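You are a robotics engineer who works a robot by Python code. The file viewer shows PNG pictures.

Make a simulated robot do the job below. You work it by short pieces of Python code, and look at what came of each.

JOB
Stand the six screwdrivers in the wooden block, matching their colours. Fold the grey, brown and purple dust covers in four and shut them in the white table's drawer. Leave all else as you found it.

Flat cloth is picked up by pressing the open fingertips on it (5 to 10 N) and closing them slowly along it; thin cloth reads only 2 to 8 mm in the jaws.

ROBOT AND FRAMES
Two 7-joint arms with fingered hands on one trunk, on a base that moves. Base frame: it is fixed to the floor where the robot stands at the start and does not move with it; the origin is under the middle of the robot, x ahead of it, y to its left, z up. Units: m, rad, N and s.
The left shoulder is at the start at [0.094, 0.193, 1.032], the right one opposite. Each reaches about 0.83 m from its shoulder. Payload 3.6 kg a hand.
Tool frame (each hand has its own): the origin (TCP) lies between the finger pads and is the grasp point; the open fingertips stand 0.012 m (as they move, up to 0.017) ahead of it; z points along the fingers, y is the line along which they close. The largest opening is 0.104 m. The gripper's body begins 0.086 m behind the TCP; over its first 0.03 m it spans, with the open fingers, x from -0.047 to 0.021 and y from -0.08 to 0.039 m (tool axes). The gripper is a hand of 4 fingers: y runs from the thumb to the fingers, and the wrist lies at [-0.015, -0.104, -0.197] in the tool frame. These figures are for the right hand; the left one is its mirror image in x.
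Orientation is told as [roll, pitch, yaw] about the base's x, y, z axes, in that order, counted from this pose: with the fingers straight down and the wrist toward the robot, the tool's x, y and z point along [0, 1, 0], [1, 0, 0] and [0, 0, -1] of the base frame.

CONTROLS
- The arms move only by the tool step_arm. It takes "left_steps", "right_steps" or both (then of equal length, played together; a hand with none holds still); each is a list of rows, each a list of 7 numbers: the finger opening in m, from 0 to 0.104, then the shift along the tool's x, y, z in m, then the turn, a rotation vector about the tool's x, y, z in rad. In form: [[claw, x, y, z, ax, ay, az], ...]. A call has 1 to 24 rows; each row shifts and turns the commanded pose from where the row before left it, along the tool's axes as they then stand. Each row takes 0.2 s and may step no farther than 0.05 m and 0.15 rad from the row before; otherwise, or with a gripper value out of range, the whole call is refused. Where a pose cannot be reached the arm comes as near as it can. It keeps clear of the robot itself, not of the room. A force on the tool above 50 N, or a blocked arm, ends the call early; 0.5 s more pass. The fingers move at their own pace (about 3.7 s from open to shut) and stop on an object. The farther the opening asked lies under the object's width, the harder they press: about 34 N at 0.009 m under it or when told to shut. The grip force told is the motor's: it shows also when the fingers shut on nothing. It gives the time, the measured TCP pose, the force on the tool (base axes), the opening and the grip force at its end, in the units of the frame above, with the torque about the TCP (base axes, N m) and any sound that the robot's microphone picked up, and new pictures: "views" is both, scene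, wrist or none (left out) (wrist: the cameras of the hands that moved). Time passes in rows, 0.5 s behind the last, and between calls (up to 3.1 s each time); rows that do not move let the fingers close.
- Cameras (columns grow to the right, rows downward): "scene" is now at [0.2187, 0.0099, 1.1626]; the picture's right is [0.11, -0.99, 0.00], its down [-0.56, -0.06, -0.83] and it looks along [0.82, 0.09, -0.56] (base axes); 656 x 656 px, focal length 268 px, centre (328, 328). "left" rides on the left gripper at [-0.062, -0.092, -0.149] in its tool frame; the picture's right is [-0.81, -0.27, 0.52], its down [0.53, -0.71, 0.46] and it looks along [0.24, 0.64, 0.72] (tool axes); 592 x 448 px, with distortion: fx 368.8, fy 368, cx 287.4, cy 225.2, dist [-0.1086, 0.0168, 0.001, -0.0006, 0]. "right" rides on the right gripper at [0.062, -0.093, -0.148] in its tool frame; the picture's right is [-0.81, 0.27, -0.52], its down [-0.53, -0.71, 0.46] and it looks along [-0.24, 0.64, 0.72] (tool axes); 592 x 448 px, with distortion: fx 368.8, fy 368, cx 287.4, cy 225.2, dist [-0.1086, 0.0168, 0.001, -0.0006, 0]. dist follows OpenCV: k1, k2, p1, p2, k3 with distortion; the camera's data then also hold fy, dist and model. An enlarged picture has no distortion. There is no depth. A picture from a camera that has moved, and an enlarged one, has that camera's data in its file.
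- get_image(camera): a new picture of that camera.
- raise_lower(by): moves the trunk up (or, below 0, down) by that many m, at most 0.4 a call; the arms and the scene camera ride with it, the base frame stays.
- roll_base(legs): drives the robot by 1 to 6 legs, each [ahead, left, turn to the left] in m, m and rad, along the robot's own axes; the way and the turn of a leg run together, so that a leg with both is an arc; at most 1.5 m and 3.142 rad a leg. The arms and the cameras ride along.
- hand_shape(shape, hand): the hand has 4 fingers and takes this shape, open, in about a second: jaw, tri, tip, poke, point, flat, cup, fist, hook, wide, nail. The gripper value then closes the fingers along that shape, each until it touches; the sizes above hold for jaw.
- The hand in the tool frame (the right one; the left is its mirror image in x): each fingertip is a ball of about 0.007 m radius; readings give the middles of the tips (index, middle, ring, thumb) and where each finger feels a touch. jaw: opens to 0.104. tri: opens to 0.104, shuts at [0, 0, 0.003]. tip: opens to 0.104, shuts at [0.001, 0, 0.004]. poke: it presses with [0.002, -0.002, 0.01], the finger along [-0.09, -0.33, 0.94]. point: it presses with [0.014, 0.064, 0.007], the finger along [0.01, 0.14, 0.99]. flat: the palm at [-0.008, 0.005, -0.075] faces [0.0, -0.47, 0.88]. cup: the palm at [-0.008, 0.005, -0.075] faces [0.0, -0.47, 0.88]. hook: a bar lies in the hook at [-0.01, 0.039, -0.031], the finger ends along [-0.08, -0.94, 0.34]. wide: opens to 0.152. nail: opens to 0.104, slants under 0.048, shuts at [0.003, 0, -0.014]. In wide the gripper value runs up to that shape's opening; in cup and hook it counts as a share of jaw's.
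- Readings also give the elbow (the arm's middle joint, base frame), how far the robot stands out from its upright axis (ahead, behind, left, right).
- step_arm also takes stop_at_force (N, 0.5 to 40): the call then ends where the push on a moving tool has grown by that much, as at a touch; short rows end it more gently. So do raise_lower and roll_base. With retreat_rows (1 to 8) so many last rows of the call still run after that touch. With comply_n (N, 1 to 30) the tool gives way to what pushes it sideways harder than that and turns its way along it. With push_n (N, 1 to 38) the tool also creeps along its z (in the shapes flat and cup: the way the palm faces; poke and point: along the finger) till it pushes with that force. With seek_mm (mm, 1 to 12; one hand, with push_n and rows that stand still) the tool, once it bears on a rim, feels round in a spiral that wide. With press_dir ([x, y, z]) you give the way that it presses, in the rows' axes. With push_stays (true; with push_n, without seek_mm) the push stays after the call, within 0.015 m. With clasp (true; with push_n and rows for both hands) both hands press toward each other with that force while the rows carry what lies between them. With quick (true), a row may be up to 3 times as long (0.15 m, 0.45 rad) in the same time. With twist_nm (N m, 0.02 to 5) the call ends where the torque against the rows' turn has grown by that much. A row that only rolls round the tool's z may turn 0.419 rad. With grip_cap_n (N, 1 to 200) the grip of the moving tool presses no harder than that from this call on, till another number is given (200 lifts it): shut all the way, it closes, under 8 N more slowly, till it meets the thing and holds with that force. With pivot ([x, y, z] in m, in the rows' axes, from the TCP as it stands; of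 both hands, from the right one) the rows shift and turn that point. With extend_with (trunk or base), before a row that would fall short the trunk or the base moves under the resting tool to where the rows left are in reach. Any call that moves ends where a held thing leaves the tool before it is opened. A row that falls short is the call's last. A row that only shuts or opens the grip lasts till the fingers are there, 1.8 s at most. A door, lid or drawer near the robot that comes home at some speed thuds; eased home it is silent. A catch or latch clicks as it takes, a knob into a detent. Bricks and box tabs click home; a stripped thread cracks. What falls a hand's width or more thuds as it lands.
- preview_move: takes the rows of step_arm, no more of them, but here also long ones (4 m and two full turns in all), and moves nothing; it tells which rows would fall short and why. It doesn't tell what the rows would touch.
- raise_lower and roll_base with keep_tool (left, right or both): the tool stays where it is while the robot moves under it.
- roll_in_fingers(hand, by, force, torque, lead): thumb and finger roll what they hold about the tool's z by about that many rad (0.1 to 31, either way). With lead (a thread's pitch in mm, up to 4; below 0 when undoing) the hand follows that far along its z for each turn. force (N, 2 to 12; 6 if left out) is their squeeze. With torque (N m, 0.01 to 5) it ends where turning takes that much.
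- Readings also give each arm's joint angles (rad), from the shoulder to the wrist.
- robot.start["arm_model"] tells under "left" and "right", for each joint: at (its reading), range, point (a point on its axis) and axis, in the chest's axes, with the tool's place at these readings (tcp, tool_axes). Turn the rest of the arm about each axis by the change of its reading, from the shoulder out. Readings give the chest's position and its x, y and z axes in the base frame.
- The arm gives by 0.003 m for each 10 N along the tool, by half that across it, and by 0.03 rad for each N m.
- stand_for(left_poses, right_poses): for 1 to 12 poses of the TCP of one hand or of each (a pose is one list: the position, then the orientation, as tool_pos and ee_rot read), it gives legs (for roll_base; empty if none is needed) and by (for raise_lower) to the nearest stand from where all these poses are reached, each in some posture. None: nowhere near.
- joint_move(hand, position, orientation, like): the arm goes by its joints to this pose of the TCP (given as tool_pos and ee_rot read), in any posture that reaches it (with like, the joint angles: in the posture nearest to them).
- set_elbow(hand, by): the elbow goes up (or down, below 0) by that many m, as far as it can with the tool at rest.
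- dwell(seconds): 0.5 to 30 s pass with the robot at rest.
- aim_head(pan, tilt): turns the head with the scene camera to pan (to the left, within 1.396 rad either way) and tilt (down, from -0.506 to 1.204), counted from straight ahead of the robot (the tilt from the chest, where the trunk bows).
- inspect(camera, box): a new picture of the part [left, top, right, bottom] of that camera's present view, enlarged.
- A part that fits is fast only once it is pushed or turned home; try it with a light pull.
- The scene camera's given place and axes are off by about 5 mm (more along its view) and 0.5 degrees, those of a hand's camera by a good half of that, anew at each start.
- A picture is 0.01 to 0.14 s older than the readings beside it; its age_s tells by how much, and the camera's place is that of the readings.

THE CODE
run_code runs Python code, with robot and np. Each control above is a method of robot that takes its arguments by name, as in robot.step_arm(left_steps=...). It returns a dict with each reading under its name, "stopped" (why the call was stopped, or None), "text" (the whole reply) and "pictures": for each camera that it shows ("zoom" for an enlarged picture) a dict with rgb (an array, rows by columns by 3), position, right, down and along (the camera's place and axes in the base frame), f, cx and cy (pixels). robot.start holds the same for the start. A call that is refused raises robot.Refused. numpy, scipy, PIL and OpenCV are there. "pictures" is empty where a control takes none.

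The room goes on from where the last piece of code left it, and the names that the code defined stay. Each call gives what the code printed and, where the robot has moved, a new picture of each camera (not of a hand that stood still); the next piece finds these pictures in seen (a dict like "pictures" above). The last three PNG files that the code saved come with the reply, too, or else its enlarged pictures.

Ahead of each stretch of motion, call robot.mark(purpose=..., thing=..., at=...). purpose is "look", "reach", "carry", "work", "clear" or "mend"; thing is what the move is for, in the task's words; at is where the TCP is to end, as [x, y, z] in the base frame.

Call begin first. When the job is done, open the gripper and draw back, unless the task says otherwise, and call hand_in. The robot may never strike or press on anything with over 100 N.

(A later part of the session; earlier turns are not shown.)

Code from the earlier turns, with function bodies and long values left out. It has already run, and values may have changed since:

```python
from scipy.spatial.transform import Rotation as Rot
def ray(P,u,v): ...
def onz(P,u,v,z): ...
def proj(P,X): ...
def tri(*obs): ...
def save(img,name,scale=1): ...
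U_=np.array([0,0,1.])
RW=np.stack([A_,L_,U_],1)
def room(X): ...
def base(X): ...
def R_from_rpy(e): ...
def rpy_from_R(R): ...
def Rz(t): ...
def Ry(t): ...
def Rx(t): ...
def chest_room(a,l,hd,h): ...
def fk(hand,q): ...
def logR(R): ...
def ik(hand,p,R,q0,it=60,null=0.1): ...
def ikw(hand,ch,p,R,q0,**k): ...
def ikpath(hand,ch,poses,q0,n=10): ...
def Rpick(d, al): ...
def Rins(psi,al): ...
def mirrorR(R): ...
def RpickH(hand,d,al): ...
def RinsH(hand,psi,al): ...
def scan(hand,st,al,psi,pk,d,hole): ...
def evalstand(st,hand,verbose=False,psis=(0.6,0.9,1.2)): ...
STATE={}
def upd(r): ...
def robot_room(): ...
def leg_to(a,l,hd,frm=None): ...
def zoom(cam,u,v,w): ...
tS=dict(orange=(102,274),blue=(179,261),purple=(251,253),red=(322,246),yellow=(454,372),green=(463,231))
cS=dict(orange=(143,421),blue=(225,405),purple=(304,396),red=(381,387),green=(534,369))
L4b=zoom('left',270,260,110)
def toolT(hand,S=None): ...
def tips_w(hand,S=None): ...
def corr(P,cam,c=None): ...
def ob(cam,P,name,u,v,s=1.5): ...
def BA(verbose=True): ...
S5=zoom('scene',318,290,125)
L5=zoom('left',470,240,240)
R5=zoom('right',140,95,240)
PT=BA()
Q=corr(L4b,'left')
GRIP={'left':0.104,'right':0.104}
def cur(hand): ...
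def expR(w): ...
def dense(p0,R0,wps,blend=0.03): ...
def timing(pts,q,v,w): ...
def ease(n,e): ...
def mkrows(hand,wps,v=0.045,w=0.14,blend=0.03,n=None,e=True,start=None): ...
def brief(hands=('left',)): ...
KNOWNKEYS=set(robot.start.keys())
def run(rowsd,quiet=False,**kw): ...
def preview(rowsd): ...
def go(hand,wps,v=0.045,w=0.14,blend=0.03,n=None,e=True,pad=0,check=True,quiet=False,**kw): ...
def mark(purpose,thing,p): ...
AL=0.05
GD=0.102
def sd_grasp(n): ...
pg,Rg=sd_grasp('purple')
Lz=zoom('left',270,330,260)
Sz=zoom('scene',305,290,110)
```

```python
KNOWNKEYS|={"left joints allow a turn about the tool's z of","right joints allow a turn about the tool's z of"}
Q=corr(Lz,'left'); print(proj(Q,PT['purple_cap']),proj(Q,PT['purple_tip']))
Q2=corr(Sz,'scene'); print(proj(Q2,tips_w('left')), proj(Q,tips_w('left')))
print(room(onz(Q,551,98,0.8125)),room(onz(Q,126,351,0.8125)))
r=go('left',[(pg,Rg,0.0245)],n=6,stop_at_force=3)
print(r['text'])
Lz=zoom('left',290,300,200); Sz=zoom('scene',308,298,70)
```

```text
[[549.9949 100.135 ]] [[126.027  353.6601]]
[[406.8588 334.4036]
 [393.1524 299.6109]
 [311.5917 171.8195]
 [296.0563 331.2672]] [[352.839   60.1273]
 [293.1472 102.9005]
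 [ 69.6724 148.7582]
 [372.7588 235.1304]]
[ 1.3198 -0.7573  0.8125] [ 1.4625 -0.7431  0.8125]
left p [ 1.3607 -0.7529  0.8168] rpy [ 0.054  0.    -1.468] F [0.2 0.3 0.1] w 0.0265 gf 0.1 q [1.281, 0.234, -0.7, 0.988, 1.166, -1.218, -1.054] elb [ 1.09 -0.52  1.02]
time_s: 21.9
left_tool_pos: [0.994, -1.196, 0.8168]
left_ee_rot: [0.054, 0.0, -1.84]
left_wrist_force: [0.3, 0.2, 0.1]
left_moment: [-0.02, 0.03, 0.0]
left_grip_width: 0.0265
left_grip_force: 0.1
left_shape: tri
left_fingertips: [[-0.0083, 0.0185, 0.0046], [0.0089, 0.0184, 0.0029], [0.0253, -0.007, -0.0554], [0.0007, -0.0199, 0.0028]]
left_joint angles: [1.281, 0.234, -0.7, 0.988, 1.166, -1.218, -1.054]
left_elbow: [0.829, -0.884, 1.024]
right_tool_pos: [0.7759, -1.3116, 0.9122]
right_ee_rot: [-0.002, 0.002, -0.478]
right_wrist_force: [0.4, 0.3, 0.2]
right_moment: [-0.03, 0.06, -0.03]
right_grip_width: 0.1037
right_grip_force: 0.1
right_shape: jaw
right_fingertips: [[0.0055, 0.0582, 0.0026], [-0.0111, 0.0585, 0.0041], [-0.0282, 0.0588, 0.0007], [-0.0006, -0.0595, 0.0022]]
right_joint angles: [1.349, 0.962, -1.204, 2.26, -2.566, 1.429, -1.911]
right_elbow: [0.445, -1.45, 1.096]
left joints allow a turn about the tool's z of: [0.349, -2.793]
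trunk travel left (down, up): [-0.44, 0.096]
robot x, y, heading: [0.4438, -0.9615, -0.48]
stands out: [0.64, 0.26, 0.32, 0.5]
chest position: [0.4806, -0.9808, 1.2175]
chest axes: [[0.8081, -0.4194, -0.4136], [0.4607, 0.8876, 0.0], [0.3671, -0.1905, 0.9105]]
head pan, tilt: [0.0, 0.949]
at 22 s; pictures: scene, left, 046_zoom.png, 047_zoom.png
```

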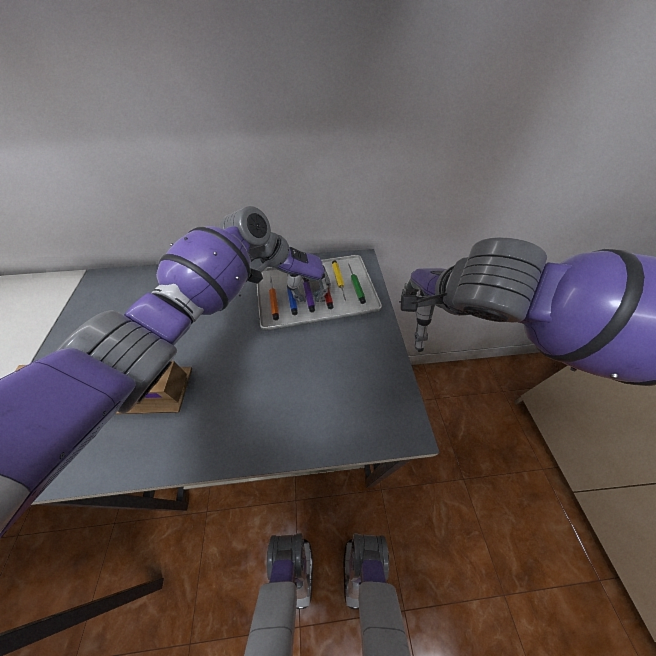

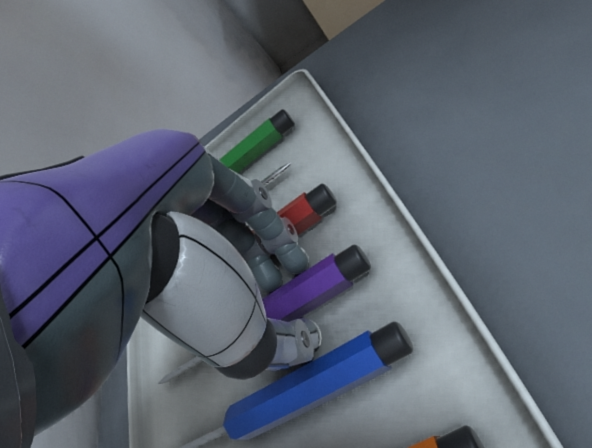

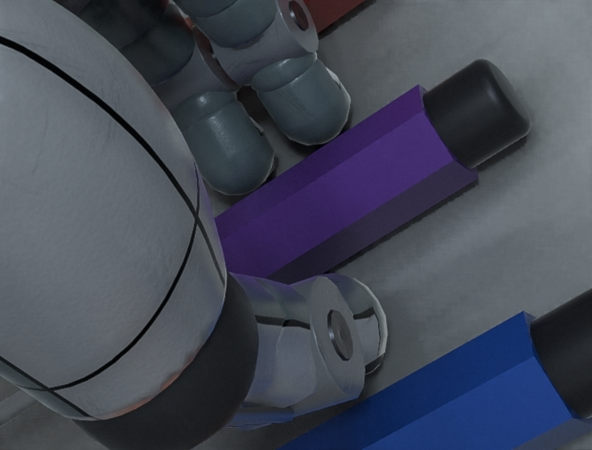

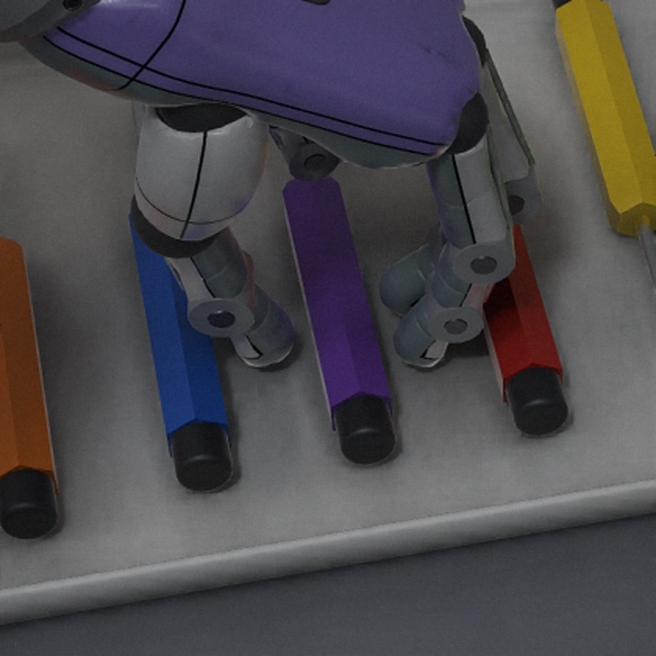

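```python
def grip(hand,g,n=1,**kw):
    return run({hand:[[g,0,0,0,0,0,0]]*n},**kw)
r=grip('left',0.0,n=2,grip_cap_n=12); print(STATE['left_fingertips'])
mark('carry','purple screwdriver',[1.157,-0.46,0.925])
r=go('left',[(pg+[0,0,0.05],Rg)],n=4)
print(STATE['left_fingertips'])
Lz=zoom('left',260,315,260); Sz=zoom('scene',305,280,90)
```

```text
stopped: None {'left_mean force': [0.29, 0.23, 0.67], 'left_touch': [[-0.01, 0.0065, 0.0057], [0.0087, 0.0077, 0.0065], None, [-0.0007, -0.0102, 0.0051]], 'right_mean force': [0.32, 0.28, 0.03]}
left p [ 1.3606 -0.7529  0.8177] rpy [ 0.054  0.    -1.468] F [-0.1  0.4  1.9] w 0.0133 gf 4.8 q [1.281, 0.234, -0.7, 0.99, 1.166, -1.22, -1.052] elb [ 1.09 -0.52  1.02]
[[-0.0086, 0.0123, 0.0038], [0.0094, 0.0117, 0.0038], [0.025, -0.0073, -0.0617], [-0.0001, -0.0154, 0.0032]]
  stopped: None {'left_touch': [[-0.0098, 0.0068, 0.0058], [0.0087, 0.0074, 0.0063], None, [0.0004, -0.0102, 0.0054]]}
left p [ 1.3604 -0.7527  0.8655] rpy [ 0.054  0.    -1.468] F [ 0.4  0.3 -0.4] w 0.0113 gf 4.9 q [1.318, 0.269, -0.686, 1.112, 1.166, -1.311, -0.948] elb [ 1.1  -0.51  1.03]
[[-0.0103, 0.011, 0.0044], [0.0085, 0.012, 0.0037], [0.0252, -0.0056, -0.0619], [-0.0001, -0.0154, 0.0032]]
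at 25 s; pictures: scene, left, 052_zoom.png, 053_zoom.png
```

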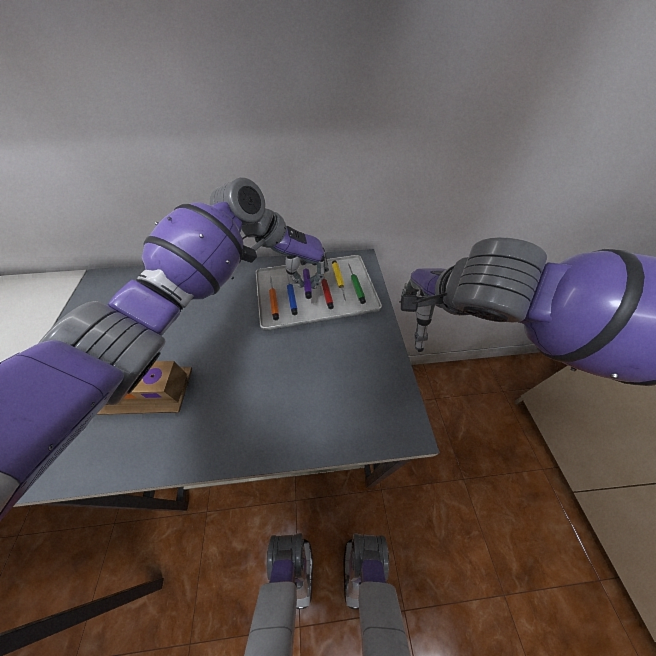

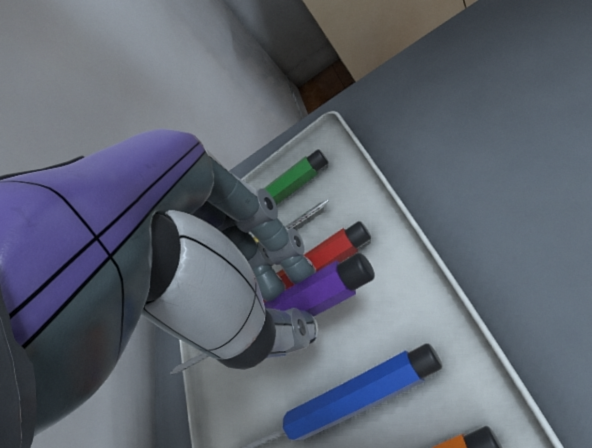

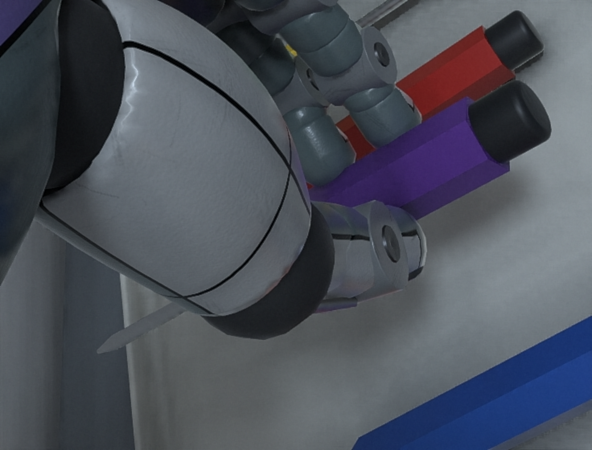

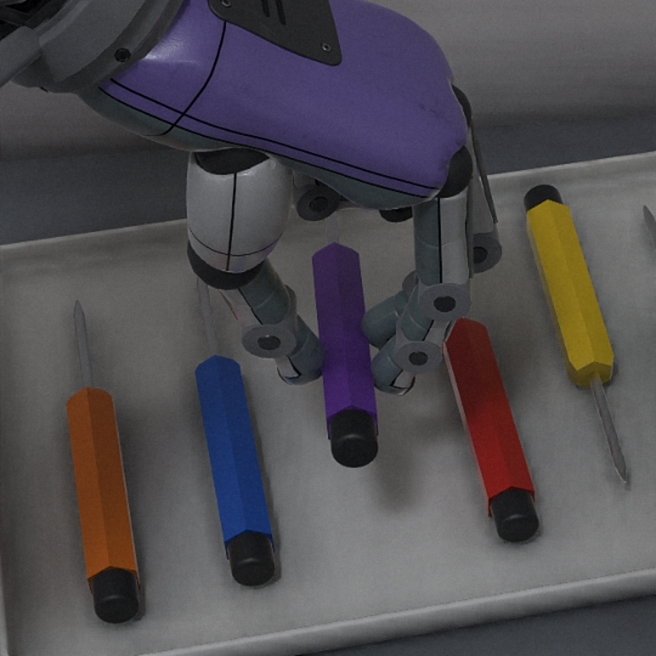

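```python
SDL=0.143
def inhand(capobs,tipobs,hand='left'):
    p,R=toolT(hand); C,e=tri(*capobs); o,d=ray(*tipobs)
    b=d@(o-C); c=(o-C)@(o-C)-SDL**2; ts=[-b-np.sqrt(b*b-c),-b+np.sqrt(b*b-c)]
    T=min([R.T@(o+d*t-p) for t in ts],key=lambda x:abs(x[1])+abs(x[2]))
    return R.T@(C-p),T,e
capT,tipT,e=inhand([(corr(Lz,'left'),536,107),(corr(Sz,'scene'),355,447)],(corr(Lz,'left'),97,351)); print(capT,tipT,e)
p,R=toolT('left'); print('handle front in scene',proj(corr(Sz,'scene'),p+R@(tipT+(capT-tipT)*0.049/SDL)))
def chest_now(): return room(STATE['chest position']), RW.T@np.array(STATE['chest axes']).T
def simrows(hand,rows,q0=None,start=None,null=0.0,ch=None):
    ch=chest_now() if ch is None else ch; q=np.array(STATE[hand+'_joint angles'] if q0 is None else q0); p,R=cur(hand) if start is None else start; out=[]
    for row in rows:
        p=p+R@np.array(row[1:4]); R=R@expR(row[4:7]); q,e,m,pts=ikw(hand,ch,p,R,q,it=8,null=null); out.append((p,q,e,m,pts[3],pts[5]))
    return out
st=(room([1.0245,-1.0646,1.0052]),RW.T@R_from_rpy([0,0,-0.478]))
o=simrows('left',mkrows('left',[(pg+[0,0,0.07],Rg),(pg+[0,0,0.03],Rg)],start=st),q0=[1.218,0.525,-0.487,1.892,0.539,-1.742,0.585],start=st); print('least-norm',o[-1][1],o[-1][4])
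def upright(psi,capT,tipT):
    R=RinsH('left',psi,AL); d=R@(tipT-capT); d/=np.linalg.norm(d); ax=np.cross(d,-U_); s=np.linalg.norm(ax)
    return expR(ax/s*np.arcsin(s))@R
HOLE={n:room(PT[n+'_hole']) for n in ('red','yellow','green','blue','purple')}; HOLE['orange']=(HOLE['blue']+HOLE['purple'])/2
for n in HOLE: HOLE[n][2]=0.8653
Ri=upright(1.0,capT,tipT); ph=HOLE['purple']+[0,0,0.012]-Ri@tipT; print(ph)
def slerp(Ra,Rb,s): return expR(logR(Rb@Ra.T)*s)@Ra
p0,R0_=cur('left')
wps=[([1.29,-0.67,0.98],slerp(R0_,Ri,0.35)),(ph+[0.01,-0.02,0.025],Ri),(ph,Ri)]
rows=mkrows('left',wps,w=0.11); print(len(rows),preview({'left':rows}))
for x in simrows('left',rows): print(x[0].round(3),x[1].round(2),round(x[2],3),x[4].round(2),x[5].round(2))
```

```text
[-0.0411 -0.006  -0.0001] [0.1    0.0073 0.0185] [0.0011, 0.0011]
handle front in scene [[333.6542 256.0746]]
least-norm [ 1.3127  0.2651 -0.7165  1.0611  1.1886 -1.2658 -0.9847] [ 1.0992 -0.5133  1.0327]
[ 1.156  -0.4544  0.9791]
24 True
[ 1.355 -0.746  0.874] [ 1.29  0.3  -0.65  1.18  1.19 -1.32 -0.89] 0.0 [ 1.09 -0.5   1.03] [ 1.35 -0.63  1.07]
[ 1.346 -0.736  0.889] [ 1.24  0.36 -0.6   1.28  1.23 -1.32 -0.79] 0.0 [ 1.08 -0.48  1.02] [ 1.34 -0.61  1.07]
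[ 1.337 -0.725  0.904] [ 1.18  0.41 -0.54  1.38  1.26 -1.31 -0.7 ] 0.0 [ 1.07 -0.46  1.01] [ 1.33 -0.59  1.08]
[ 1.328 -0.714  0.919] [ 1.13  0.45 -0.48  1.47  1.3  -1.3  -0.61] 0.0 [ 1.06 -0.45  1.01] [ 1.31 -0.57  1.09]
[ 1.318 -0.703  0.934] [ 1.07  0.49 -0.41  1.55  1.33 -1.29 -0.51] 0.0 [ 1.05 -0.43  1.  ] [ 1.3  -0.55  1.09]
[ 1.309 -0.693  0.949] [ 1.01  0.53 -0.35  1.63  1.36 -1.26 -0.42] 0.0 [ 1.03 -0.42  1.  ] [ 1.28 -0.53  1.1 ]
[ 1.3   -0.682  0.963] [ 0.95  0.57 -0.28  1.71  1.39 -1.24 -0.32] 0.0 [ 1.02 -0.41  0.99] [ 1.27 -0.51  1.1 ]
[ 1.291 -0.671  0.978] [ 0.88  0.59 -0.21  1.78  1.41 -1.21 -0.23] 0.0 [ 1.   -0.4   0.99] [ 1.25 -0.49  1.1 ]
[ 1.282 -0.658  0.981] [ 0.79  0.62 -0.14  1.84  1.44 -1.16 -0.16] 0.0 [ 0.98 -0.39  0.98] [ 1.23 -0.47  1.1 ]
[ 1.274 -0.644  0.983] [ 0.69  0.63 -0.06  1.89  1.46 -1.11 -0.11] 0.0 [ 0.96 -0.38  0.97] [ 1.21 -0.46  1.09]
[ 1.265 -0.631  0.985] [ 0.6   0.64  0.02  1.94  1.48 -1.07 -0.05] 0.0 [ 0.93 -0.37  0.97] [ 1.19 -0.44  1.08]
[ 1.256 -0.617  0.987] [ 0.5   0.63  0.1   1.98  1.5  -1.02  0.  ] 0.0 [ 0.91 -0.37  0.96] [ 1.17 -0.43  1.07]
[ 1.248 -0.603  0.988] [ 0.41  0.62  0.18  2.02  1.52 -0.98  0.06] 0.0 [ 0.89 -0.37  0.96] [ 1.15 -0.41  1.06]
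[ 1.239 -0.59   0.99 ] [ 0.32  0.59  0.26  2.06  1.53 -0.95  0.11] 0.0 [ 0.86 -0.37  0.95] [ 1.13 -0.4   1.05]
[ 1.231 -0.576  0.992] [ 0.24  0.56  0.33  2.09  1.54 -0.92  0.17] 0.0 [ 0.84 -0.37  0.95] [ 1.11 -0.39  1.05]
[ 1.222 -0.563  0.993] [ 0.16  0.53  0.39  2.13  1.54 -0.89  0.22] 0.0 [ 0.82 -0.38  0.95] [ 1.09 -0.39  1.04]
[ 1.213 -0.549  0.995] [ 0.09  0.49  0.46  2.16  1.55 -0.86  0.29] 0.0 [ 0.8  -0.39  0.95] [ 1.07 -0.38  1.03]
[ 1.205 -0.535  0.997] [ 0.03  0.44  0.51  2.19  1.55 -0.84  0.35] 0.0 [ 0.78 -0.39  0.95] [ 1.05 -0.37  1.03]
[ 1.196 -0.522  0.998] [-0.03  0.4   0.56  2.23  1.54 -0.81  0.42] 0.0 [ 0.76 -0.4   0.95] [ 1.03 -0.37  1.03]
[ 1.187 -0.508  1.   ] [-0.08  0.36  0.61  2.26  1.53 -0.79  0.5 ] 0.0 [ 0.74 -0.41  0.95] [ 1.01 -0.37  1.03]
[ 1.179 -0.494  1.002] [-0.12  0.31  0.66  2.29  1.52 -0.77  0.59] 0.0 [ 0.72 -0.42  0.95] [ 1.   -0.37  1.02]
[ 1.17  -0.481  1.003] [-0.17  0.27  0.7   2.32  1.5  -0.75  0.68] 0.0 [ 0.71 -0.43  0.95] [ 0.98 -0.36  1.02]
[ 1.161 -0.464  0.991] [-0.2   0.24  0.73  2.28  1.57 -0.75  0.63] 0.0 [ 0.7  -0.44  0.95] [ 0.97 -0.35  1.01]
[ 1.156 -0.454  0.979] [-0.2   0.23  0.74  2.23  1.63 -0.76  0.54] 0.0 [ 0.69 -0.44  0.95] [ 0.96 -0.34  1.  ]
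at 25 s; pictures: scene
```

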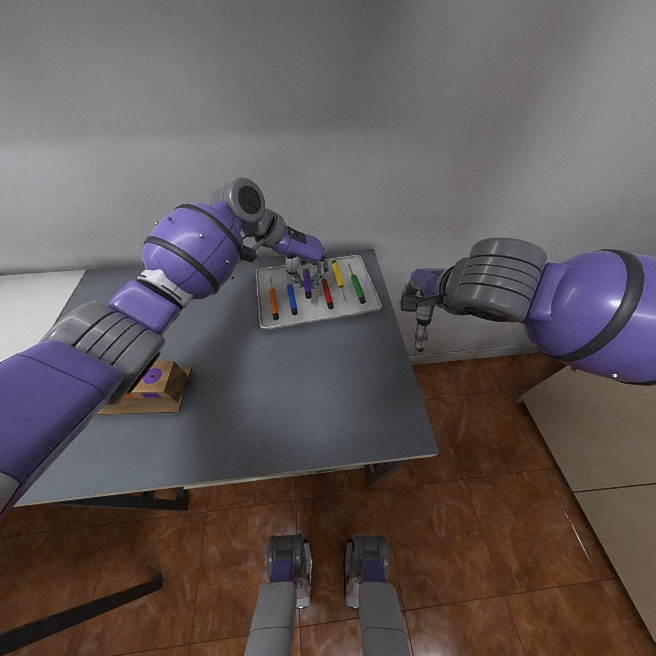

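```python
r=run({'left':rows})
def look_tip(n,w=70):
    p,R=toolT('left'); T=p+R@tipT; H=base(HOLE[n]); mid=(T+H)/2
    sc=corr(robot.get_image(camera='scene')['pictures']['scene'],'scene'); lc=corr(robot.get_image(camera='left')['pictures']['left'],'left')
    u,v=proj(sc,p+R@(tipT+capT)/2+[0,0,-0.01])[0]; A=zoom('scene',u,v,110)
    u,v=proj(lc,mid)[0]; B=zoom('left',u,v,120)
    A=corr(A,'scene'); B=corr(B,'left')
    print('pred scene tip',proj(A,T)[0].round(1),'hole',proj(A,H)[0].round(1),'cap',proj(A,p+R@capT)[0].round(1)); print('pred left tip',proj(B,T)[0].round(1),'hole',proj(B,H)[0].round(1))
    return A,B
A,B=look_tip('purple')
```

```text
stopped: None {'left_touch': [[-0.0088, 0.0073, 0.006], [0.0086, 0.0057, 0.0066], None, [-0.0001, -0.01, 0.0064]]}
left p [ 1.1565 -0.4534  0.9799] rpy [-1.438  0.098  0.576] F [ 0.   0.2 -0.7] w 0.009 gf 5.0 q [-0.215, 0.241, 0.74, 2.234, 1.634, -0.749, 0.553] elb [ 0.69 -0.44  0.96]
pred scene tip [456.7 430.7] hole [483.  449.4] cap [100.7 141.6]
pred left tip [330.5 198.2] hole [277.4 234.3]
at 30 s; pictures: scene, left, 060_zoom.png, 061_zoom.png
```

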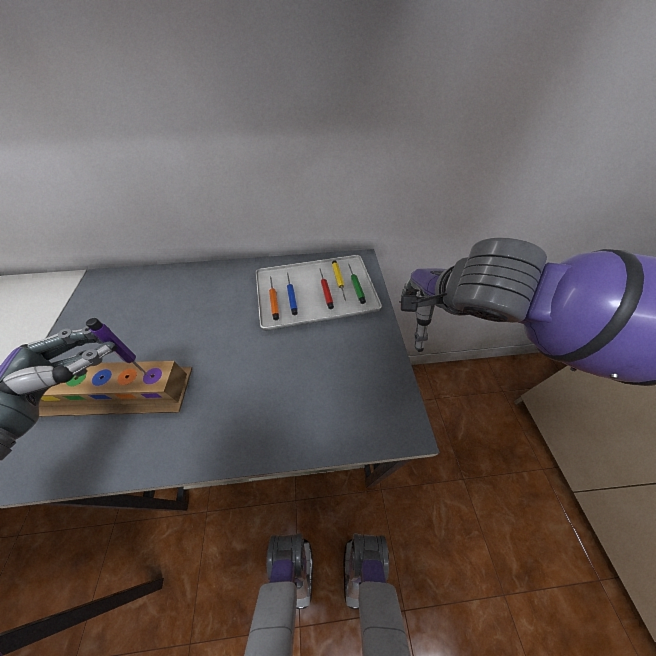

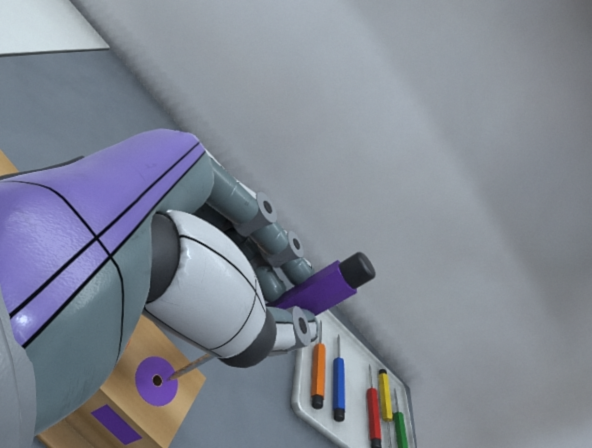

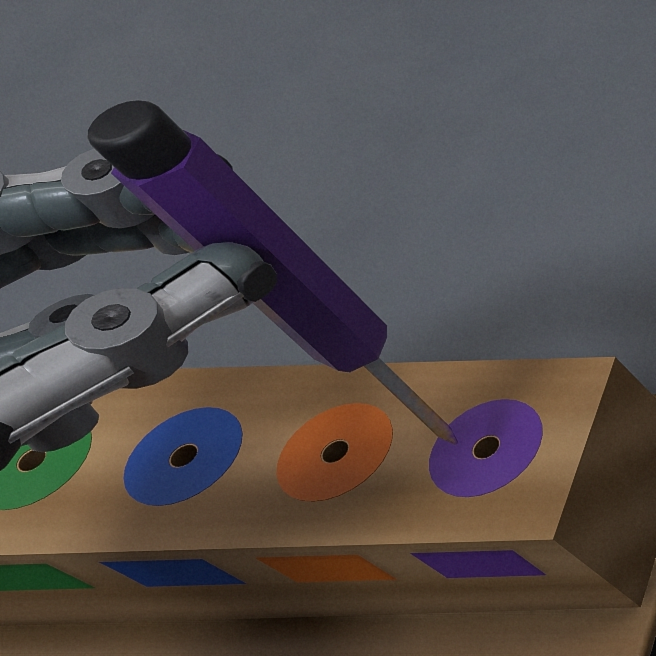

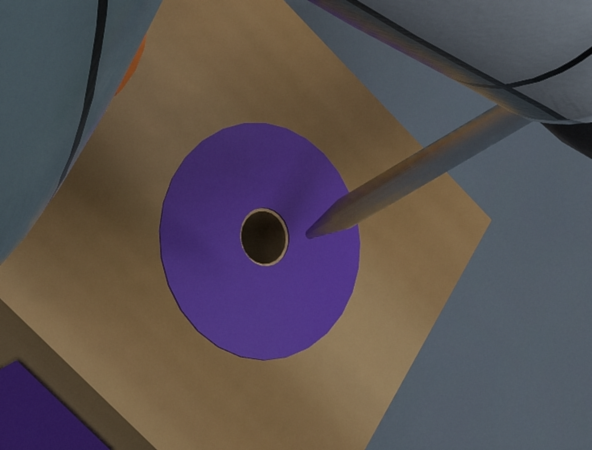

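```python
print(STATE['left_fingertips'])
T,e1=tri((A,458,444),(B,306,237)); H,e2=tri((A,486,447),(B,264.5,237)); print(room(T),e1,room(H),e2,'tip-hole',room(T-H))
def axis_from(lines):
    ns=[]
    for P,a,b in lines:
        n=np.cross(ray(P,*a)[1],ray(P,*b)[1]); ns.append(n/np.linalg.norm(n))
    d=np.cross(ns[0],ns[1]); d/=np.linalg.norm(d); return d*np.sign(d[2])
Lc=corr(zoom('left',335,285,120),'left')
d=axis_from([(A,(458,444),(123,121)),(B,(306,237),(513,116))]); print('axis',room(d))
p,R=toolT('left'); print('tip in tool',R.T@(T-p),'cap',R.T@(T+d*SDL-p)); print(proj(Lc,T+d*SDL),proj(A,T+d*SDL))
```

```text
[[-0.0092, 0.0111, 0.0045], [0.0085, 0.012, 0.0037], [0.0252, -0.0056, -0.0619], [-0.0001, -0.0154, 0.0032]]
[ 1.1529 -0.4597  0.876 ] [0.0008, 0.0008] [ 1.1581 -0.4595  0.8629] [0.0008, 0.0008] tip-hole [-0.0053 -0.0002  0.0131]
axis [ 0.0666 -0.0145  0.9977]
tip in tool [0.1026 0.0037 0.017 ] cap [-0.0397 -0.0035  0.005 ]
[[446.2318 125.3345]] [[129.7531 130.2858]]
at 30 s; pictures: 063_zoom.png
```

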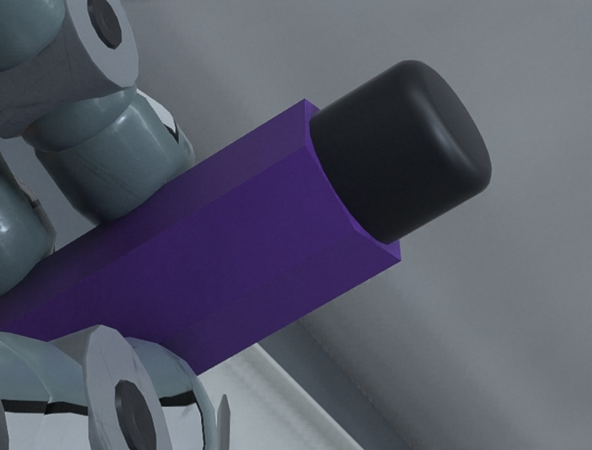

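```python
def settip(T,d):
    global tipT,capT
    p,R=toolT('left'); tipT=R.T@(T-p); capT=R.T@(T+d*SDL-p)
def aligned(Hroom,dz):
    p,R=cur('left'); d=R@(tipT-capT); d/=np.linalg.norm(d); ax=np.cross(d,-U_); s=np.linalg.norm(ax)
    Rn=expR(ax/s*np.arcsin(s))@R
    return Hroom+[0,0,dz]-Rn@tipT,Rn
settip(T,d); HOLE['purple']=room(H)
pn,Rn=aligned(HOLE['purple'],0.002)
r=go('left',[(pn,Rn)],n=4)
A,B=look_tip('purple')
```

```text
stopped: None {'left_touch': [[-0.0083, 0.0062, 0.0076], [0.0091, 0.0065, 0.0065], None, [0.0, -0.0104, 0.0055]]}
left p [ 1.1556 -0.4521  0.9691] rpy [-1.484  0.047  0.573] F [ 0.1  0.4 -0.6] w 0.009 gf 5.3 q [-0.211, 0.218, 0.71, 2.166, 1.784, -0.717, 0.351] elb [ 0.69 -0.45  0.96]
pred scene tip [452.5 425.5] hole [456.  431.4] cap [117.1 152.2]
pred left tip [313.5 209.9] hole [299.2 221.4]
at 31 s; pictures: scene, left, 068_zoom.png, 069_zoom.png
```

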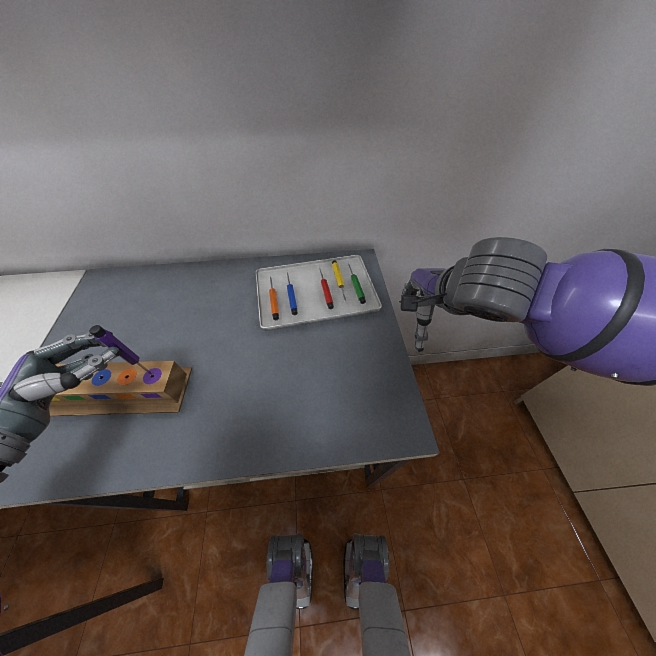

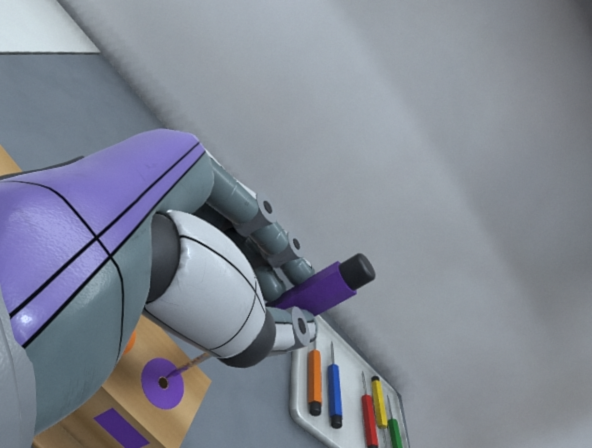

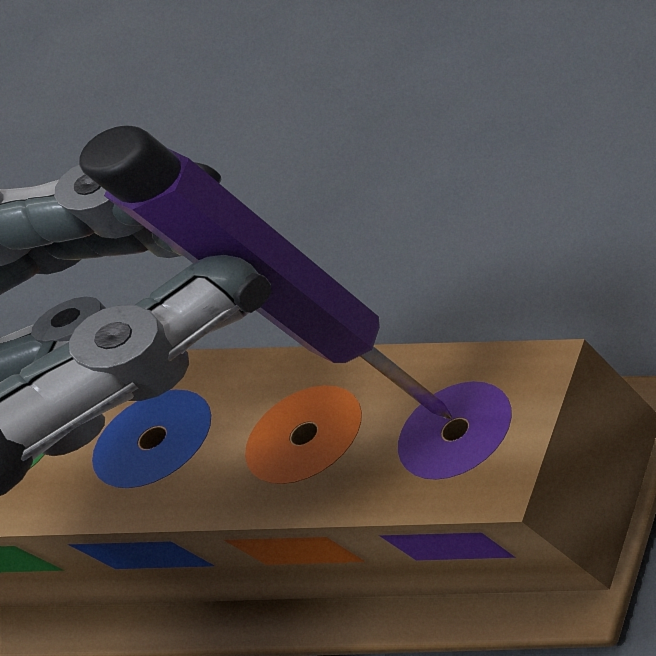

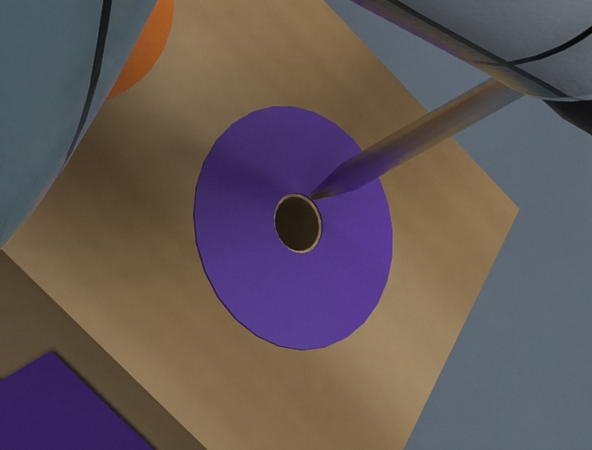

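```python
T,e1=tri((A,453,420),(B,309,200)); H,e2=tri((A,455.5,429),(B,297.5,223)); print(room(T),e1,room(H),e2,'tip-hole',room(T-H))
d=axis_from([(A,(453,420),(114,146)),(B,(309,200),(510,88))]); print(room(d))
settip(T,d); HOLE['purple']=room(H); print(tipT,capT)
p1,Rn=aligned(HOLE['purple'],0.0005); p2,_=aligned(HOLE['purple'],-0.030)
mark('work','purple screwdriver',p2)
rows=mkrows('left',[(p1,Rn)],n=2,e=False)+mkrows('left',[(p2,Rn)],n=6,e=False,start=(p1,Rn))
r=run({'left':rows},stop_at_force=3)
A,B=look_tip('purple')
```

```text
[ 1.161  -0.4587  0.8643] [0.0004, 0.0004] [ 1.1584 -0.4594  0.8629] [0.0005, 0.0005] tip-hole [0.0025 0.0007 0.0014]
[-0.0158 -0.0146  0.9998]
[0.1035 0.0059 0.0175] [-0.0386 -0.0039  0.0057]
  stopped: None {'left_touch': [[-0.0077, 0.0055, 0.0069], [0.0088, 0.0076, 0.0068], None, [-0.0001, -0.0102, 0.0059]]}
left p [ 1.1542 -0.4514  0.9373] rpy [-1.487  0.068  0.573] F [ 0.1  0.4 -0.6] w 0.0094 gf 5.0 q [-0.22, 0.22, 0.658, 2.08, 1.866, -0.696, 0.223] elb [ 0.69 -0.45  0.96]
pred scene tip [440.  413.8] hole [388.6 370.8] cap [140.8 172.2]
pred left tip [228.8 261.1] hole [387.5 169.7]
at 33 s; pictures: scene, left, 074_zoom.png, 075_zoom.png
```

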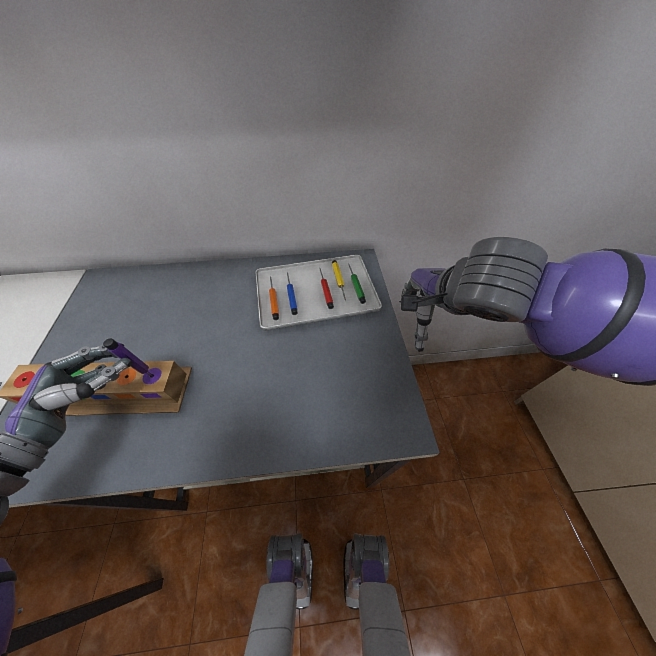

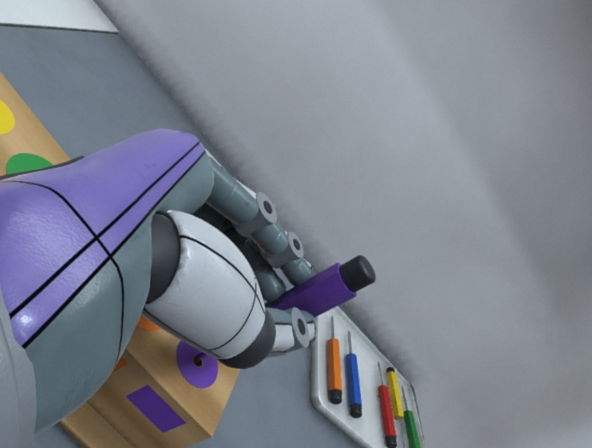

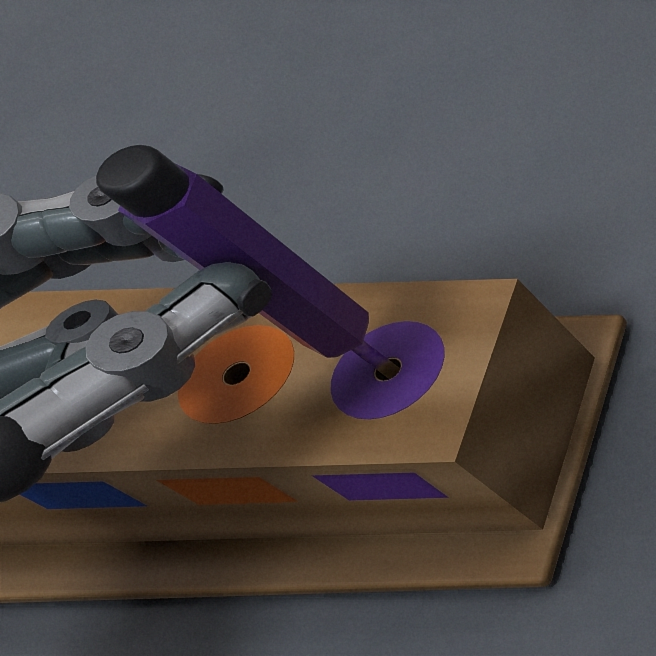

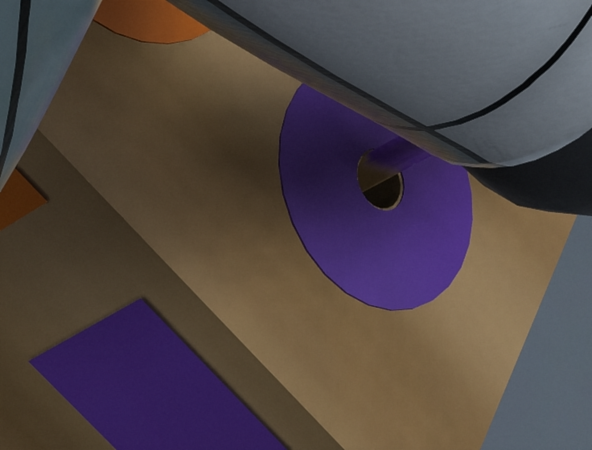

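```python
p,R=cur('left')
r=go('left',[(p+[0,0,-0.021],R)],n=6,e=False,stop_at_force=1.5)
A,B=look_tip('purple')
```

```text
stopped: None {'left_touch': [[-0.0079, 0.0056, 0.0078], [0.0093, 0.0078, 0.0069], None, [-0.0002, -0.0097, 0.0052]]}
left p [ 1.1539 -0.4515  0.9167] rpy [-1.487  0.068  0.573] F [ 0.2  0.3 -0.2] w 0.0094 gf 5.0 q [-0.223, 0.23, 0.618, 2.016, 1.943, -0.677, 0.112] elb [ 0.69 -0.44  0.96]
pred scene tip [430.8 411.1] hole [347.5 341.3] cap [153.3 187.2]
pred left tip [170.8 296.1] hole [449.4 136. ]
at 35 s; pictures: scene, left, 081_zoom.png, 082_zoom.png
```

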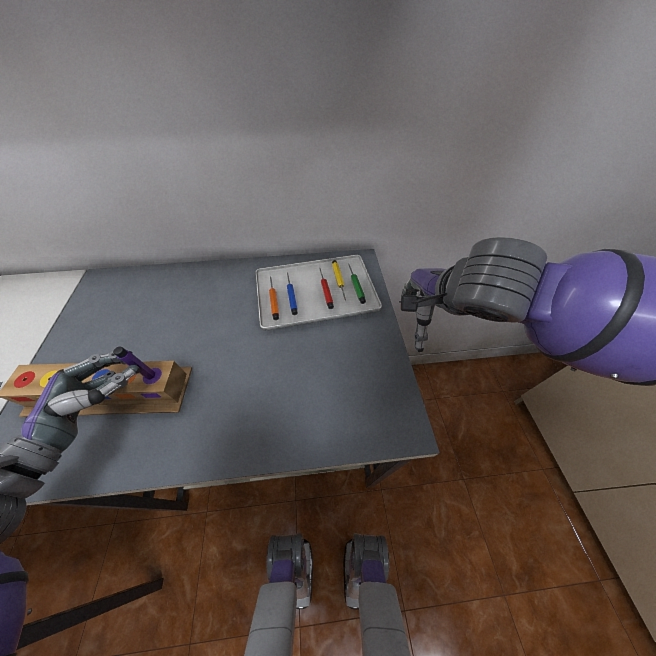

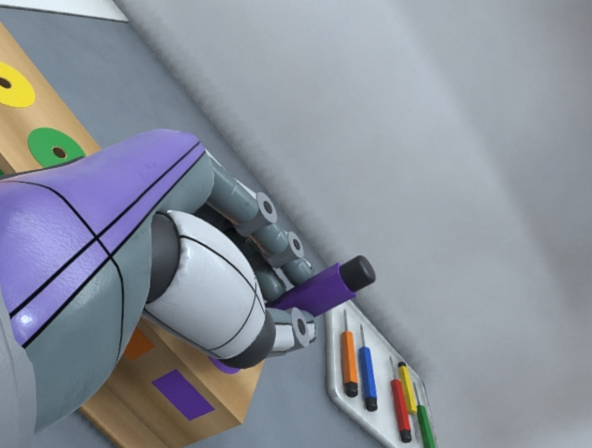

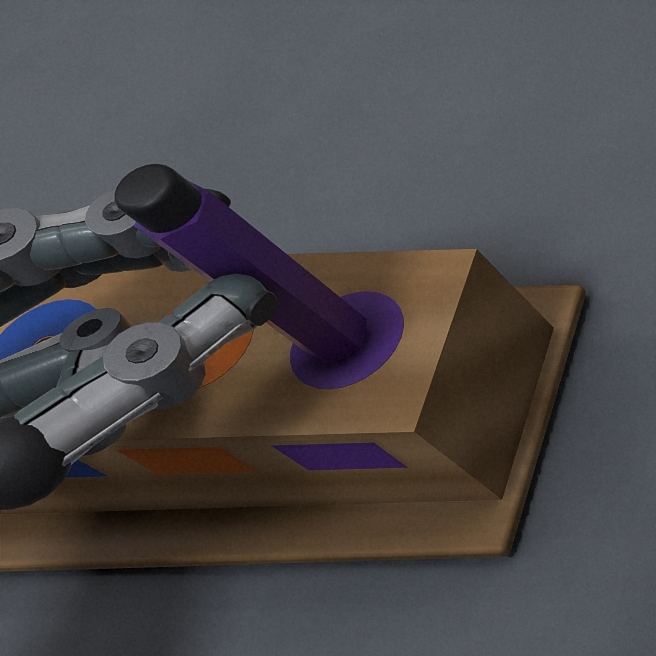

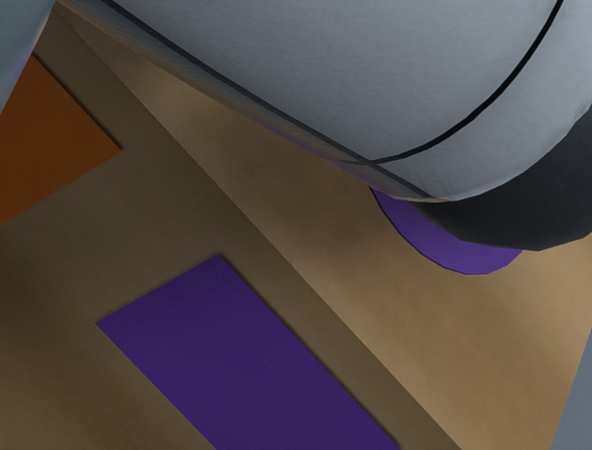

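```python
def segd(a,b,c,d):
    s=np.linspace(0,1,12)[:,None]; P=a+(b-a)*s; u=d-c; t=np.clip((P-c)@u/(u@u),0,1)[:,None]
    return np.linalg.norm(P-(c+u*t),axis=1).min()
def parts(p,R,el,wr,sh):
    return dict(upper=(sh,el,0.06),elbow=(el,el+1e-4,0.068),fore=(el,wr,0.05),bulb=(el+(wr-el)*0.55,el+(wr-el)*0.68,0.072),wrist=(wr,wr+1e-4,0.065),hand=(wr,p+R@[0.013,-0.005,-0.075],0.042),cam=(p+R@[-0.062,-0.092,-0.149],p+R@[-0.05,-0.09,-0.17],0.028))
def clearance(rows,standing,q0=None,start=None,ch=None,verbose=True):
    ch=chest_now() if ch is None else ch; o=simrows('left',rows,q0,start,ch=ch); p,R=cur('left') if start is None else start; sh=ch[0]+ch[1]@[0.02,0.1926,0]; worst={}
    for i,(row,x) in enumerate(zip(rows,o)):
        R=R@expR(row[4:7])
        for k,(a,b,rad) in parts(x[0],R,x[4],x[5],sh).items():
            c=min([segd(a,b,HOLE[n],HOLE[n]+[0,0,0.088])-rad-0.009 for n in standing]+[9])
            if k not in worst or c<worst[k][0]: worst[k]=(round(float(c),3),i)
    if verbose: print(len(rows),'clear',worst,'minmargin',round(min(x[3] for x in o),2),'err',round(max(x[2] for x in o),3),'end q',o[-1][1].round(2),'elb',o[-1][4].round(2),'lowest elbow',round(min(x[4][2] for x in o),2))
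    return o
def swivel(hand,q,dz,ch=None):
    ch=chest_now() if ch is None else ch; q=np.array(q,float); p,R,pts,axs=fk(hand,q); z0=(ch[1]@pts[3])[2]
    for k in range(300):
        pp,RR,pts,axs=fk(hand,q); z=(ch[1]@pts[3])[2]
        if abs(z-z0-dz)<0.002: break
        J=np.vstack([np.cross(axs,pp-pts).T,0.3*axs.T]); nv=np.linalg.svd(J)[2][-1]
        dzq=(ch[1]@(fk(hand,q+nv*1e-3)[2][3]-pts[3]))[2]
        q=ik(hand,p,R,q+nv*0.01*np.sign(dzq*(z0+dz-z)),it=2,null=0)[0]
    return q
for n in HOLE: HOLE[n][2]=0.863
def to_pick(n,start=None):
    p,R=cur('left') if start is None else start; pg,Rg=sd_grasp(n); back=p-R[:,2]*0.022+[0,0,0.004]
    return [(back,R,0.027),(back+[0,0,0.13],R),(np.r_[(back[:2]*0.35+pg[:2]*0.65),1.04],slerp(R,Rg,0.75)),(pg+[0,0,0.09],Rg),(pg+[0,0,0.02],Rg)]
rows=mkrows('left',to_pick('orange'),blend=0.05)
for dz in (0,0.04,0.08,0.12):
    q=swivel('left',STATE['left_joint angles'],dz); print(dz,q.round(2)); o=clearance(rows,['purple'],q0=q)
```

```text
0 [-0.22  0.23  0.62  2.02  1.94 -0.68  0.11]
24 clear {'upper': (0.047, 23), 'elbow': (0.039, 23), 'fore': (0.025, 23), 'bulb': (0.034, 23), 'wrist': (0.136, 10), 'hand': (0.053, 0), 'cam': (0.131, 23)} minmargin 0.2 err 0.0 end q [ 1.26  0.51 -0.77  1.2   1.37 -1.24 -1.04] elb [ 1.08 -0.44  1.03] lowest elbow 0.96
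0.04 [-0.36  0.43  0.49  2.02  2.3  -0.46 -0.14]
24 clear {'upper': (0.057, 23), 'elbow': (0.049, 23), 'fore': (0.035, 23), 'bulb': (0.039, 23), 'wrist': (0.136, 10), 'hand': (0.053, 0), 'cam': (0.131, 23)} minmargin 0.2 err 0.0 end q [ 1.32  0.55 -0.91  1.2   1.47 -1.17 -1.03] elb [ 1.08 -0.43  1.05] lowest elbow 1.01
0.08 [-0.46  0.62  0.4   2.02  2.86 -0.34 -0.62]
24 clear {'upper': (0.179, 23), 'elbow': (0.171, 23), 'fore': (0.123, 23), 'bulb': (0.101, 23), 'wrist': (0.136, 10), 'hand': (0.053, 0), 'cam': (0.131, 23)} minmargin 0.0 err 0.018 end q [-1.13  2.57  0.88  1.21  2.68 -0.6  -1.43] elb [ 1.13 -0.43  1.2 ] lowest elbow 1.05
0.12 [-0.46  0.62  0.4   2.02  2.86 -0.34 -0.62]
24 clear {'upper': (0.179, 23), 'elbow': (0.171, 23), 'fore': (0.123, 23), 'bulb': (0.101, 23), 'wrist': (0.136, 10), 'hand': (0.053, 0), 'cam': (0.131, 23)} minmargin 0.0 err 0.018 end q [-1.13  2.57  0.88  1.21  2.68 -0.6  -1.43] elb [ 1.13 -0.43  1.2 ] lowest elbow 1.05
at 35 s; pictures: none, as the robot has not moved
```

```python
def to_hole(n,psi,start=None,dz=0.012):
    p0,R0=cur('left') if start is None else start
    Ri=upright(psi,capT,tipT); ph=HOLE[n]+[0,0,dz]-Ri@tipT
    mid=np.r_[p0[:2]*0.6+ph[:2]*0.4,1.06]; over=np.r_[ph[:2],1.075]
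    return [(np.r_[p0[:2],max(p0[2],0.90)],R0),(mid,slerp(R0,Ri,0.35)),(over,Ri),(ph,Ri)]
pg,Rg=sd_grasp('orange')
o=clearance(rows,['purple'])
for dz in (0.0,0.03,0.05):
    q=swivel('left',o[-1][1],dz); st=(pg+[0,0,0.02],Rg)
    r1=mkrows('left',[(pg,Rg)],start=st); o1=clearance(r1,['purple'],q0=q,start=st)
    r2=mkrows('left',to_hole('orange',1.0,start=(pg,Rg)),start=(pg,Rg),blend=0.05); o2=clearance(r2,['purple'],q0=o1[-1][1],start=(pg,Rg))
    st=(o2[-1][0],upright(1.0,capT,tipT)); r3=mkrows('left',[(st[0]-[0,0,0.062],st[1])],start=st,n=5); clearance(r3,['purple'],q0=o2[-1][1],start=st); print()
for n in ('green','red'):
    pg_,Rg_=sd_grasp(n); print(n,ikw('left',chest_now(),pg_,Rg_,o[-1][1],it=40)[:3])
mark('clear','purple screwdriver',to_pick('orange')[1][0])
r=grip('left',0.028,n=1)
mark('reach','orange screwdriver',pg)
wps=to_pick('orange'); wps[-1]=(pg+[0,0,0.045],Rg)
r=go('left',wps,blend=0.05)
```

```text
24 clear {'upper': (0.047, 23), 'elbow': (0.039, 23), 'fore': (0.025, 23), 'bulb': (0.034, 23), 'wrist': (0.136, 10), 'hand': (0.053, 0), 'cam': (0.131, 23)} minmargin 0.2 err 0.0 end q [ 1.26  0.51 -0.77  1.2   1.37 -1.24 -1.04] elb [ 1.08 -0.44  1.03] lowest elbow 0.96
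1 clear {'upper': (0.044, 0), 'elbow': (0.036, 0), 'fore': (0.017, 0), 'bulb': (0.026, 0), 'wrist': (0.145, 0), 'hand': (0.168, 0), 'cam': (0.128, 0)} minmargin 0.8 err 0.0 end q [ 1.24  0.49 -0.78  1.15  1.37 -1.21 -1.09] elb [ 1.08 -0.45  1.03] lowest elbow 1.03
23 clear {'upper': (0.049, 0), 'elbow': (0.041, 0), 'fore': (0.028, 0), 'bulb': (0.037, 0), 'wrist': (0.154, 0), 'hand': (0.074, 22), 'cam': (0.132, 0)} minmargin 0.26 err 0.0 end q [-0.33  0.43  0.74  2.08  2.07 -0.61  0.25] elb [ 0.69 -0.38  0.99] lowest elbow 0.99
5 clear {'upper': (0.337, 4), 'elbow': (0.384, 4), 'fore': (0.196, 4), 'bulb': (0.226, 4), 'wrist': (0.181, 4), 'hand': (0.072, 4), 'cam': (0.166, 4)} minmargin 0.46 err 0.0 end q [-0.23  0.34  0.67  1.9   2.09 -0.71  0.04] elb [ 0.7  -0.41  0.97] lowest elbow 0.97

1 clear {'upper': (0.06, 0), 'elbow': (0.052, 0), 'fore': (0.034, 0), 'bulb': (0.033, 0), 'wrist': (0.145, 0), 'hand': (0.168, 0), 'cam': (0.128, 0)} minmargin 0.93 err 0.0 end q [ 1.35  0.57 -1.04  1.15  1.56 -1.08 -1.07] elb [ 1.09 -0.43  1.05] lowest elbow 1.05
23 clear {'upper': (0.069, 0), 'elbow': (0.061, 0), 'fore': (0.047, 0), 'bulb': (0.047, 0), 'wrist': (0.154, 0), 'hand': (0.074, 22), 'cam': (0.132, 0)} minmargin 0.0 err 0.103 end q [ 2.55  2.44 -2.5   2.08  2.8  -0.36 -0.35] elb [ 0.68 -0.32  1.07] lowest elbow 1.06
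5 clear {'upper': (0.344, 4), 'elbow': (0.408, 4), 'fore': (0.196, 1), 'bulb': (0.242, 4), 'wrist': (0.181, 1), 'hand': (0.072, 4), 'cam': (0.166, 4)} minmargin 0.0 err 0.035 end q [ 2.72  2.55 -2.57  1.9   2.66 -0.48 -0.38] elb [ 0.69 -0.35  1.02] lowest elbow 1.02

1 clear {'upper': (0.074, 0), 'elbow': (0.066, 0), 'fore': (0.046, 0), 'bulb': (0.041, 0), 'wrist': (0.145, 0), 'hand': (0.168, 0), 'cam': (0.128, 0)} minmargin 1.0 err 0.0 end q [ 1.44  0.6  -1.22  1.15  1.69 -0.99 -1.08] elb [ 1.09 -0.42  1.07] lowest elbow 1.07
23 clear {'upper': (0.085, 0), 'elbow': (0.077, 0), 'fore': (0.062, 0), 'bulb': (0.055, 0), 'wrist': (0.154, 0), 'hand': (0.074, 22), 'cam': (0.132, 0)} minmargin 0.0 err 0.092 end q [ 2.55  2.44 -2.5   2.08  2.8  -0.36 -0.35] elb [ 0.68 -0.32  1.07] lowest elbow 1.07
5 clear {'upper': (0.344, 4), 'elbow': (0.408, 4), 'fore': (0.196, 1), 'bulb': (0.242, 4), 'wrist': (0.181, 1), 'hand': (0.072, 4), 'cam': (0.166, 4)} minmargin 0.0 err 0.035 end q [ 2.72  2.55 -2.57  1.9   2.66 -0.48 -0.38] elb [ 0.69 -0.35  1.02] lowest elbow 1.02

green (array([ 1.5908, -0.1948, -0.9368,  0.2195,  1.4101, -0.9831, -1.2557]), np.float64(0.00021761949809678523), np.float64(0.1845644560142758))
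red (array([ 1.4146,  0.1948, -0.9723,  0.8614,  1.3551, -1.0749, -1.0122]), np.float64(6.1663649556730634e-15), np.float64(0.5962327591005356))
  stopped: None {'left_mean force': [0.1, 0.19, -0.28], 'right_mean force': [0.11, 0.41, 0.03]}
left p [ 1.1539 -0.4515  0.9157] rpy [-1.487  0.068  0.573] F [ 0.   0.2 -0.3] w 0.0269 gf 0.1 q [-0.222, 0.229, 0.618, 2.012, 1.943, -0.679, 0.108] elb [ 0.69 -0.45  0.96]
left p [ 1.3459 -0.668   0.8628] rpy [ 0.051 -0.005 -1.473] F [0.1 0.1 0.3] w 0.0261 gf 0.1 q [1.267, 0.513, -0.724, 1.26, 1.353, -1.304, -1.0] elb [ 1.08 -0.44  1.04]
at 41 s; pictures: scene, left
```

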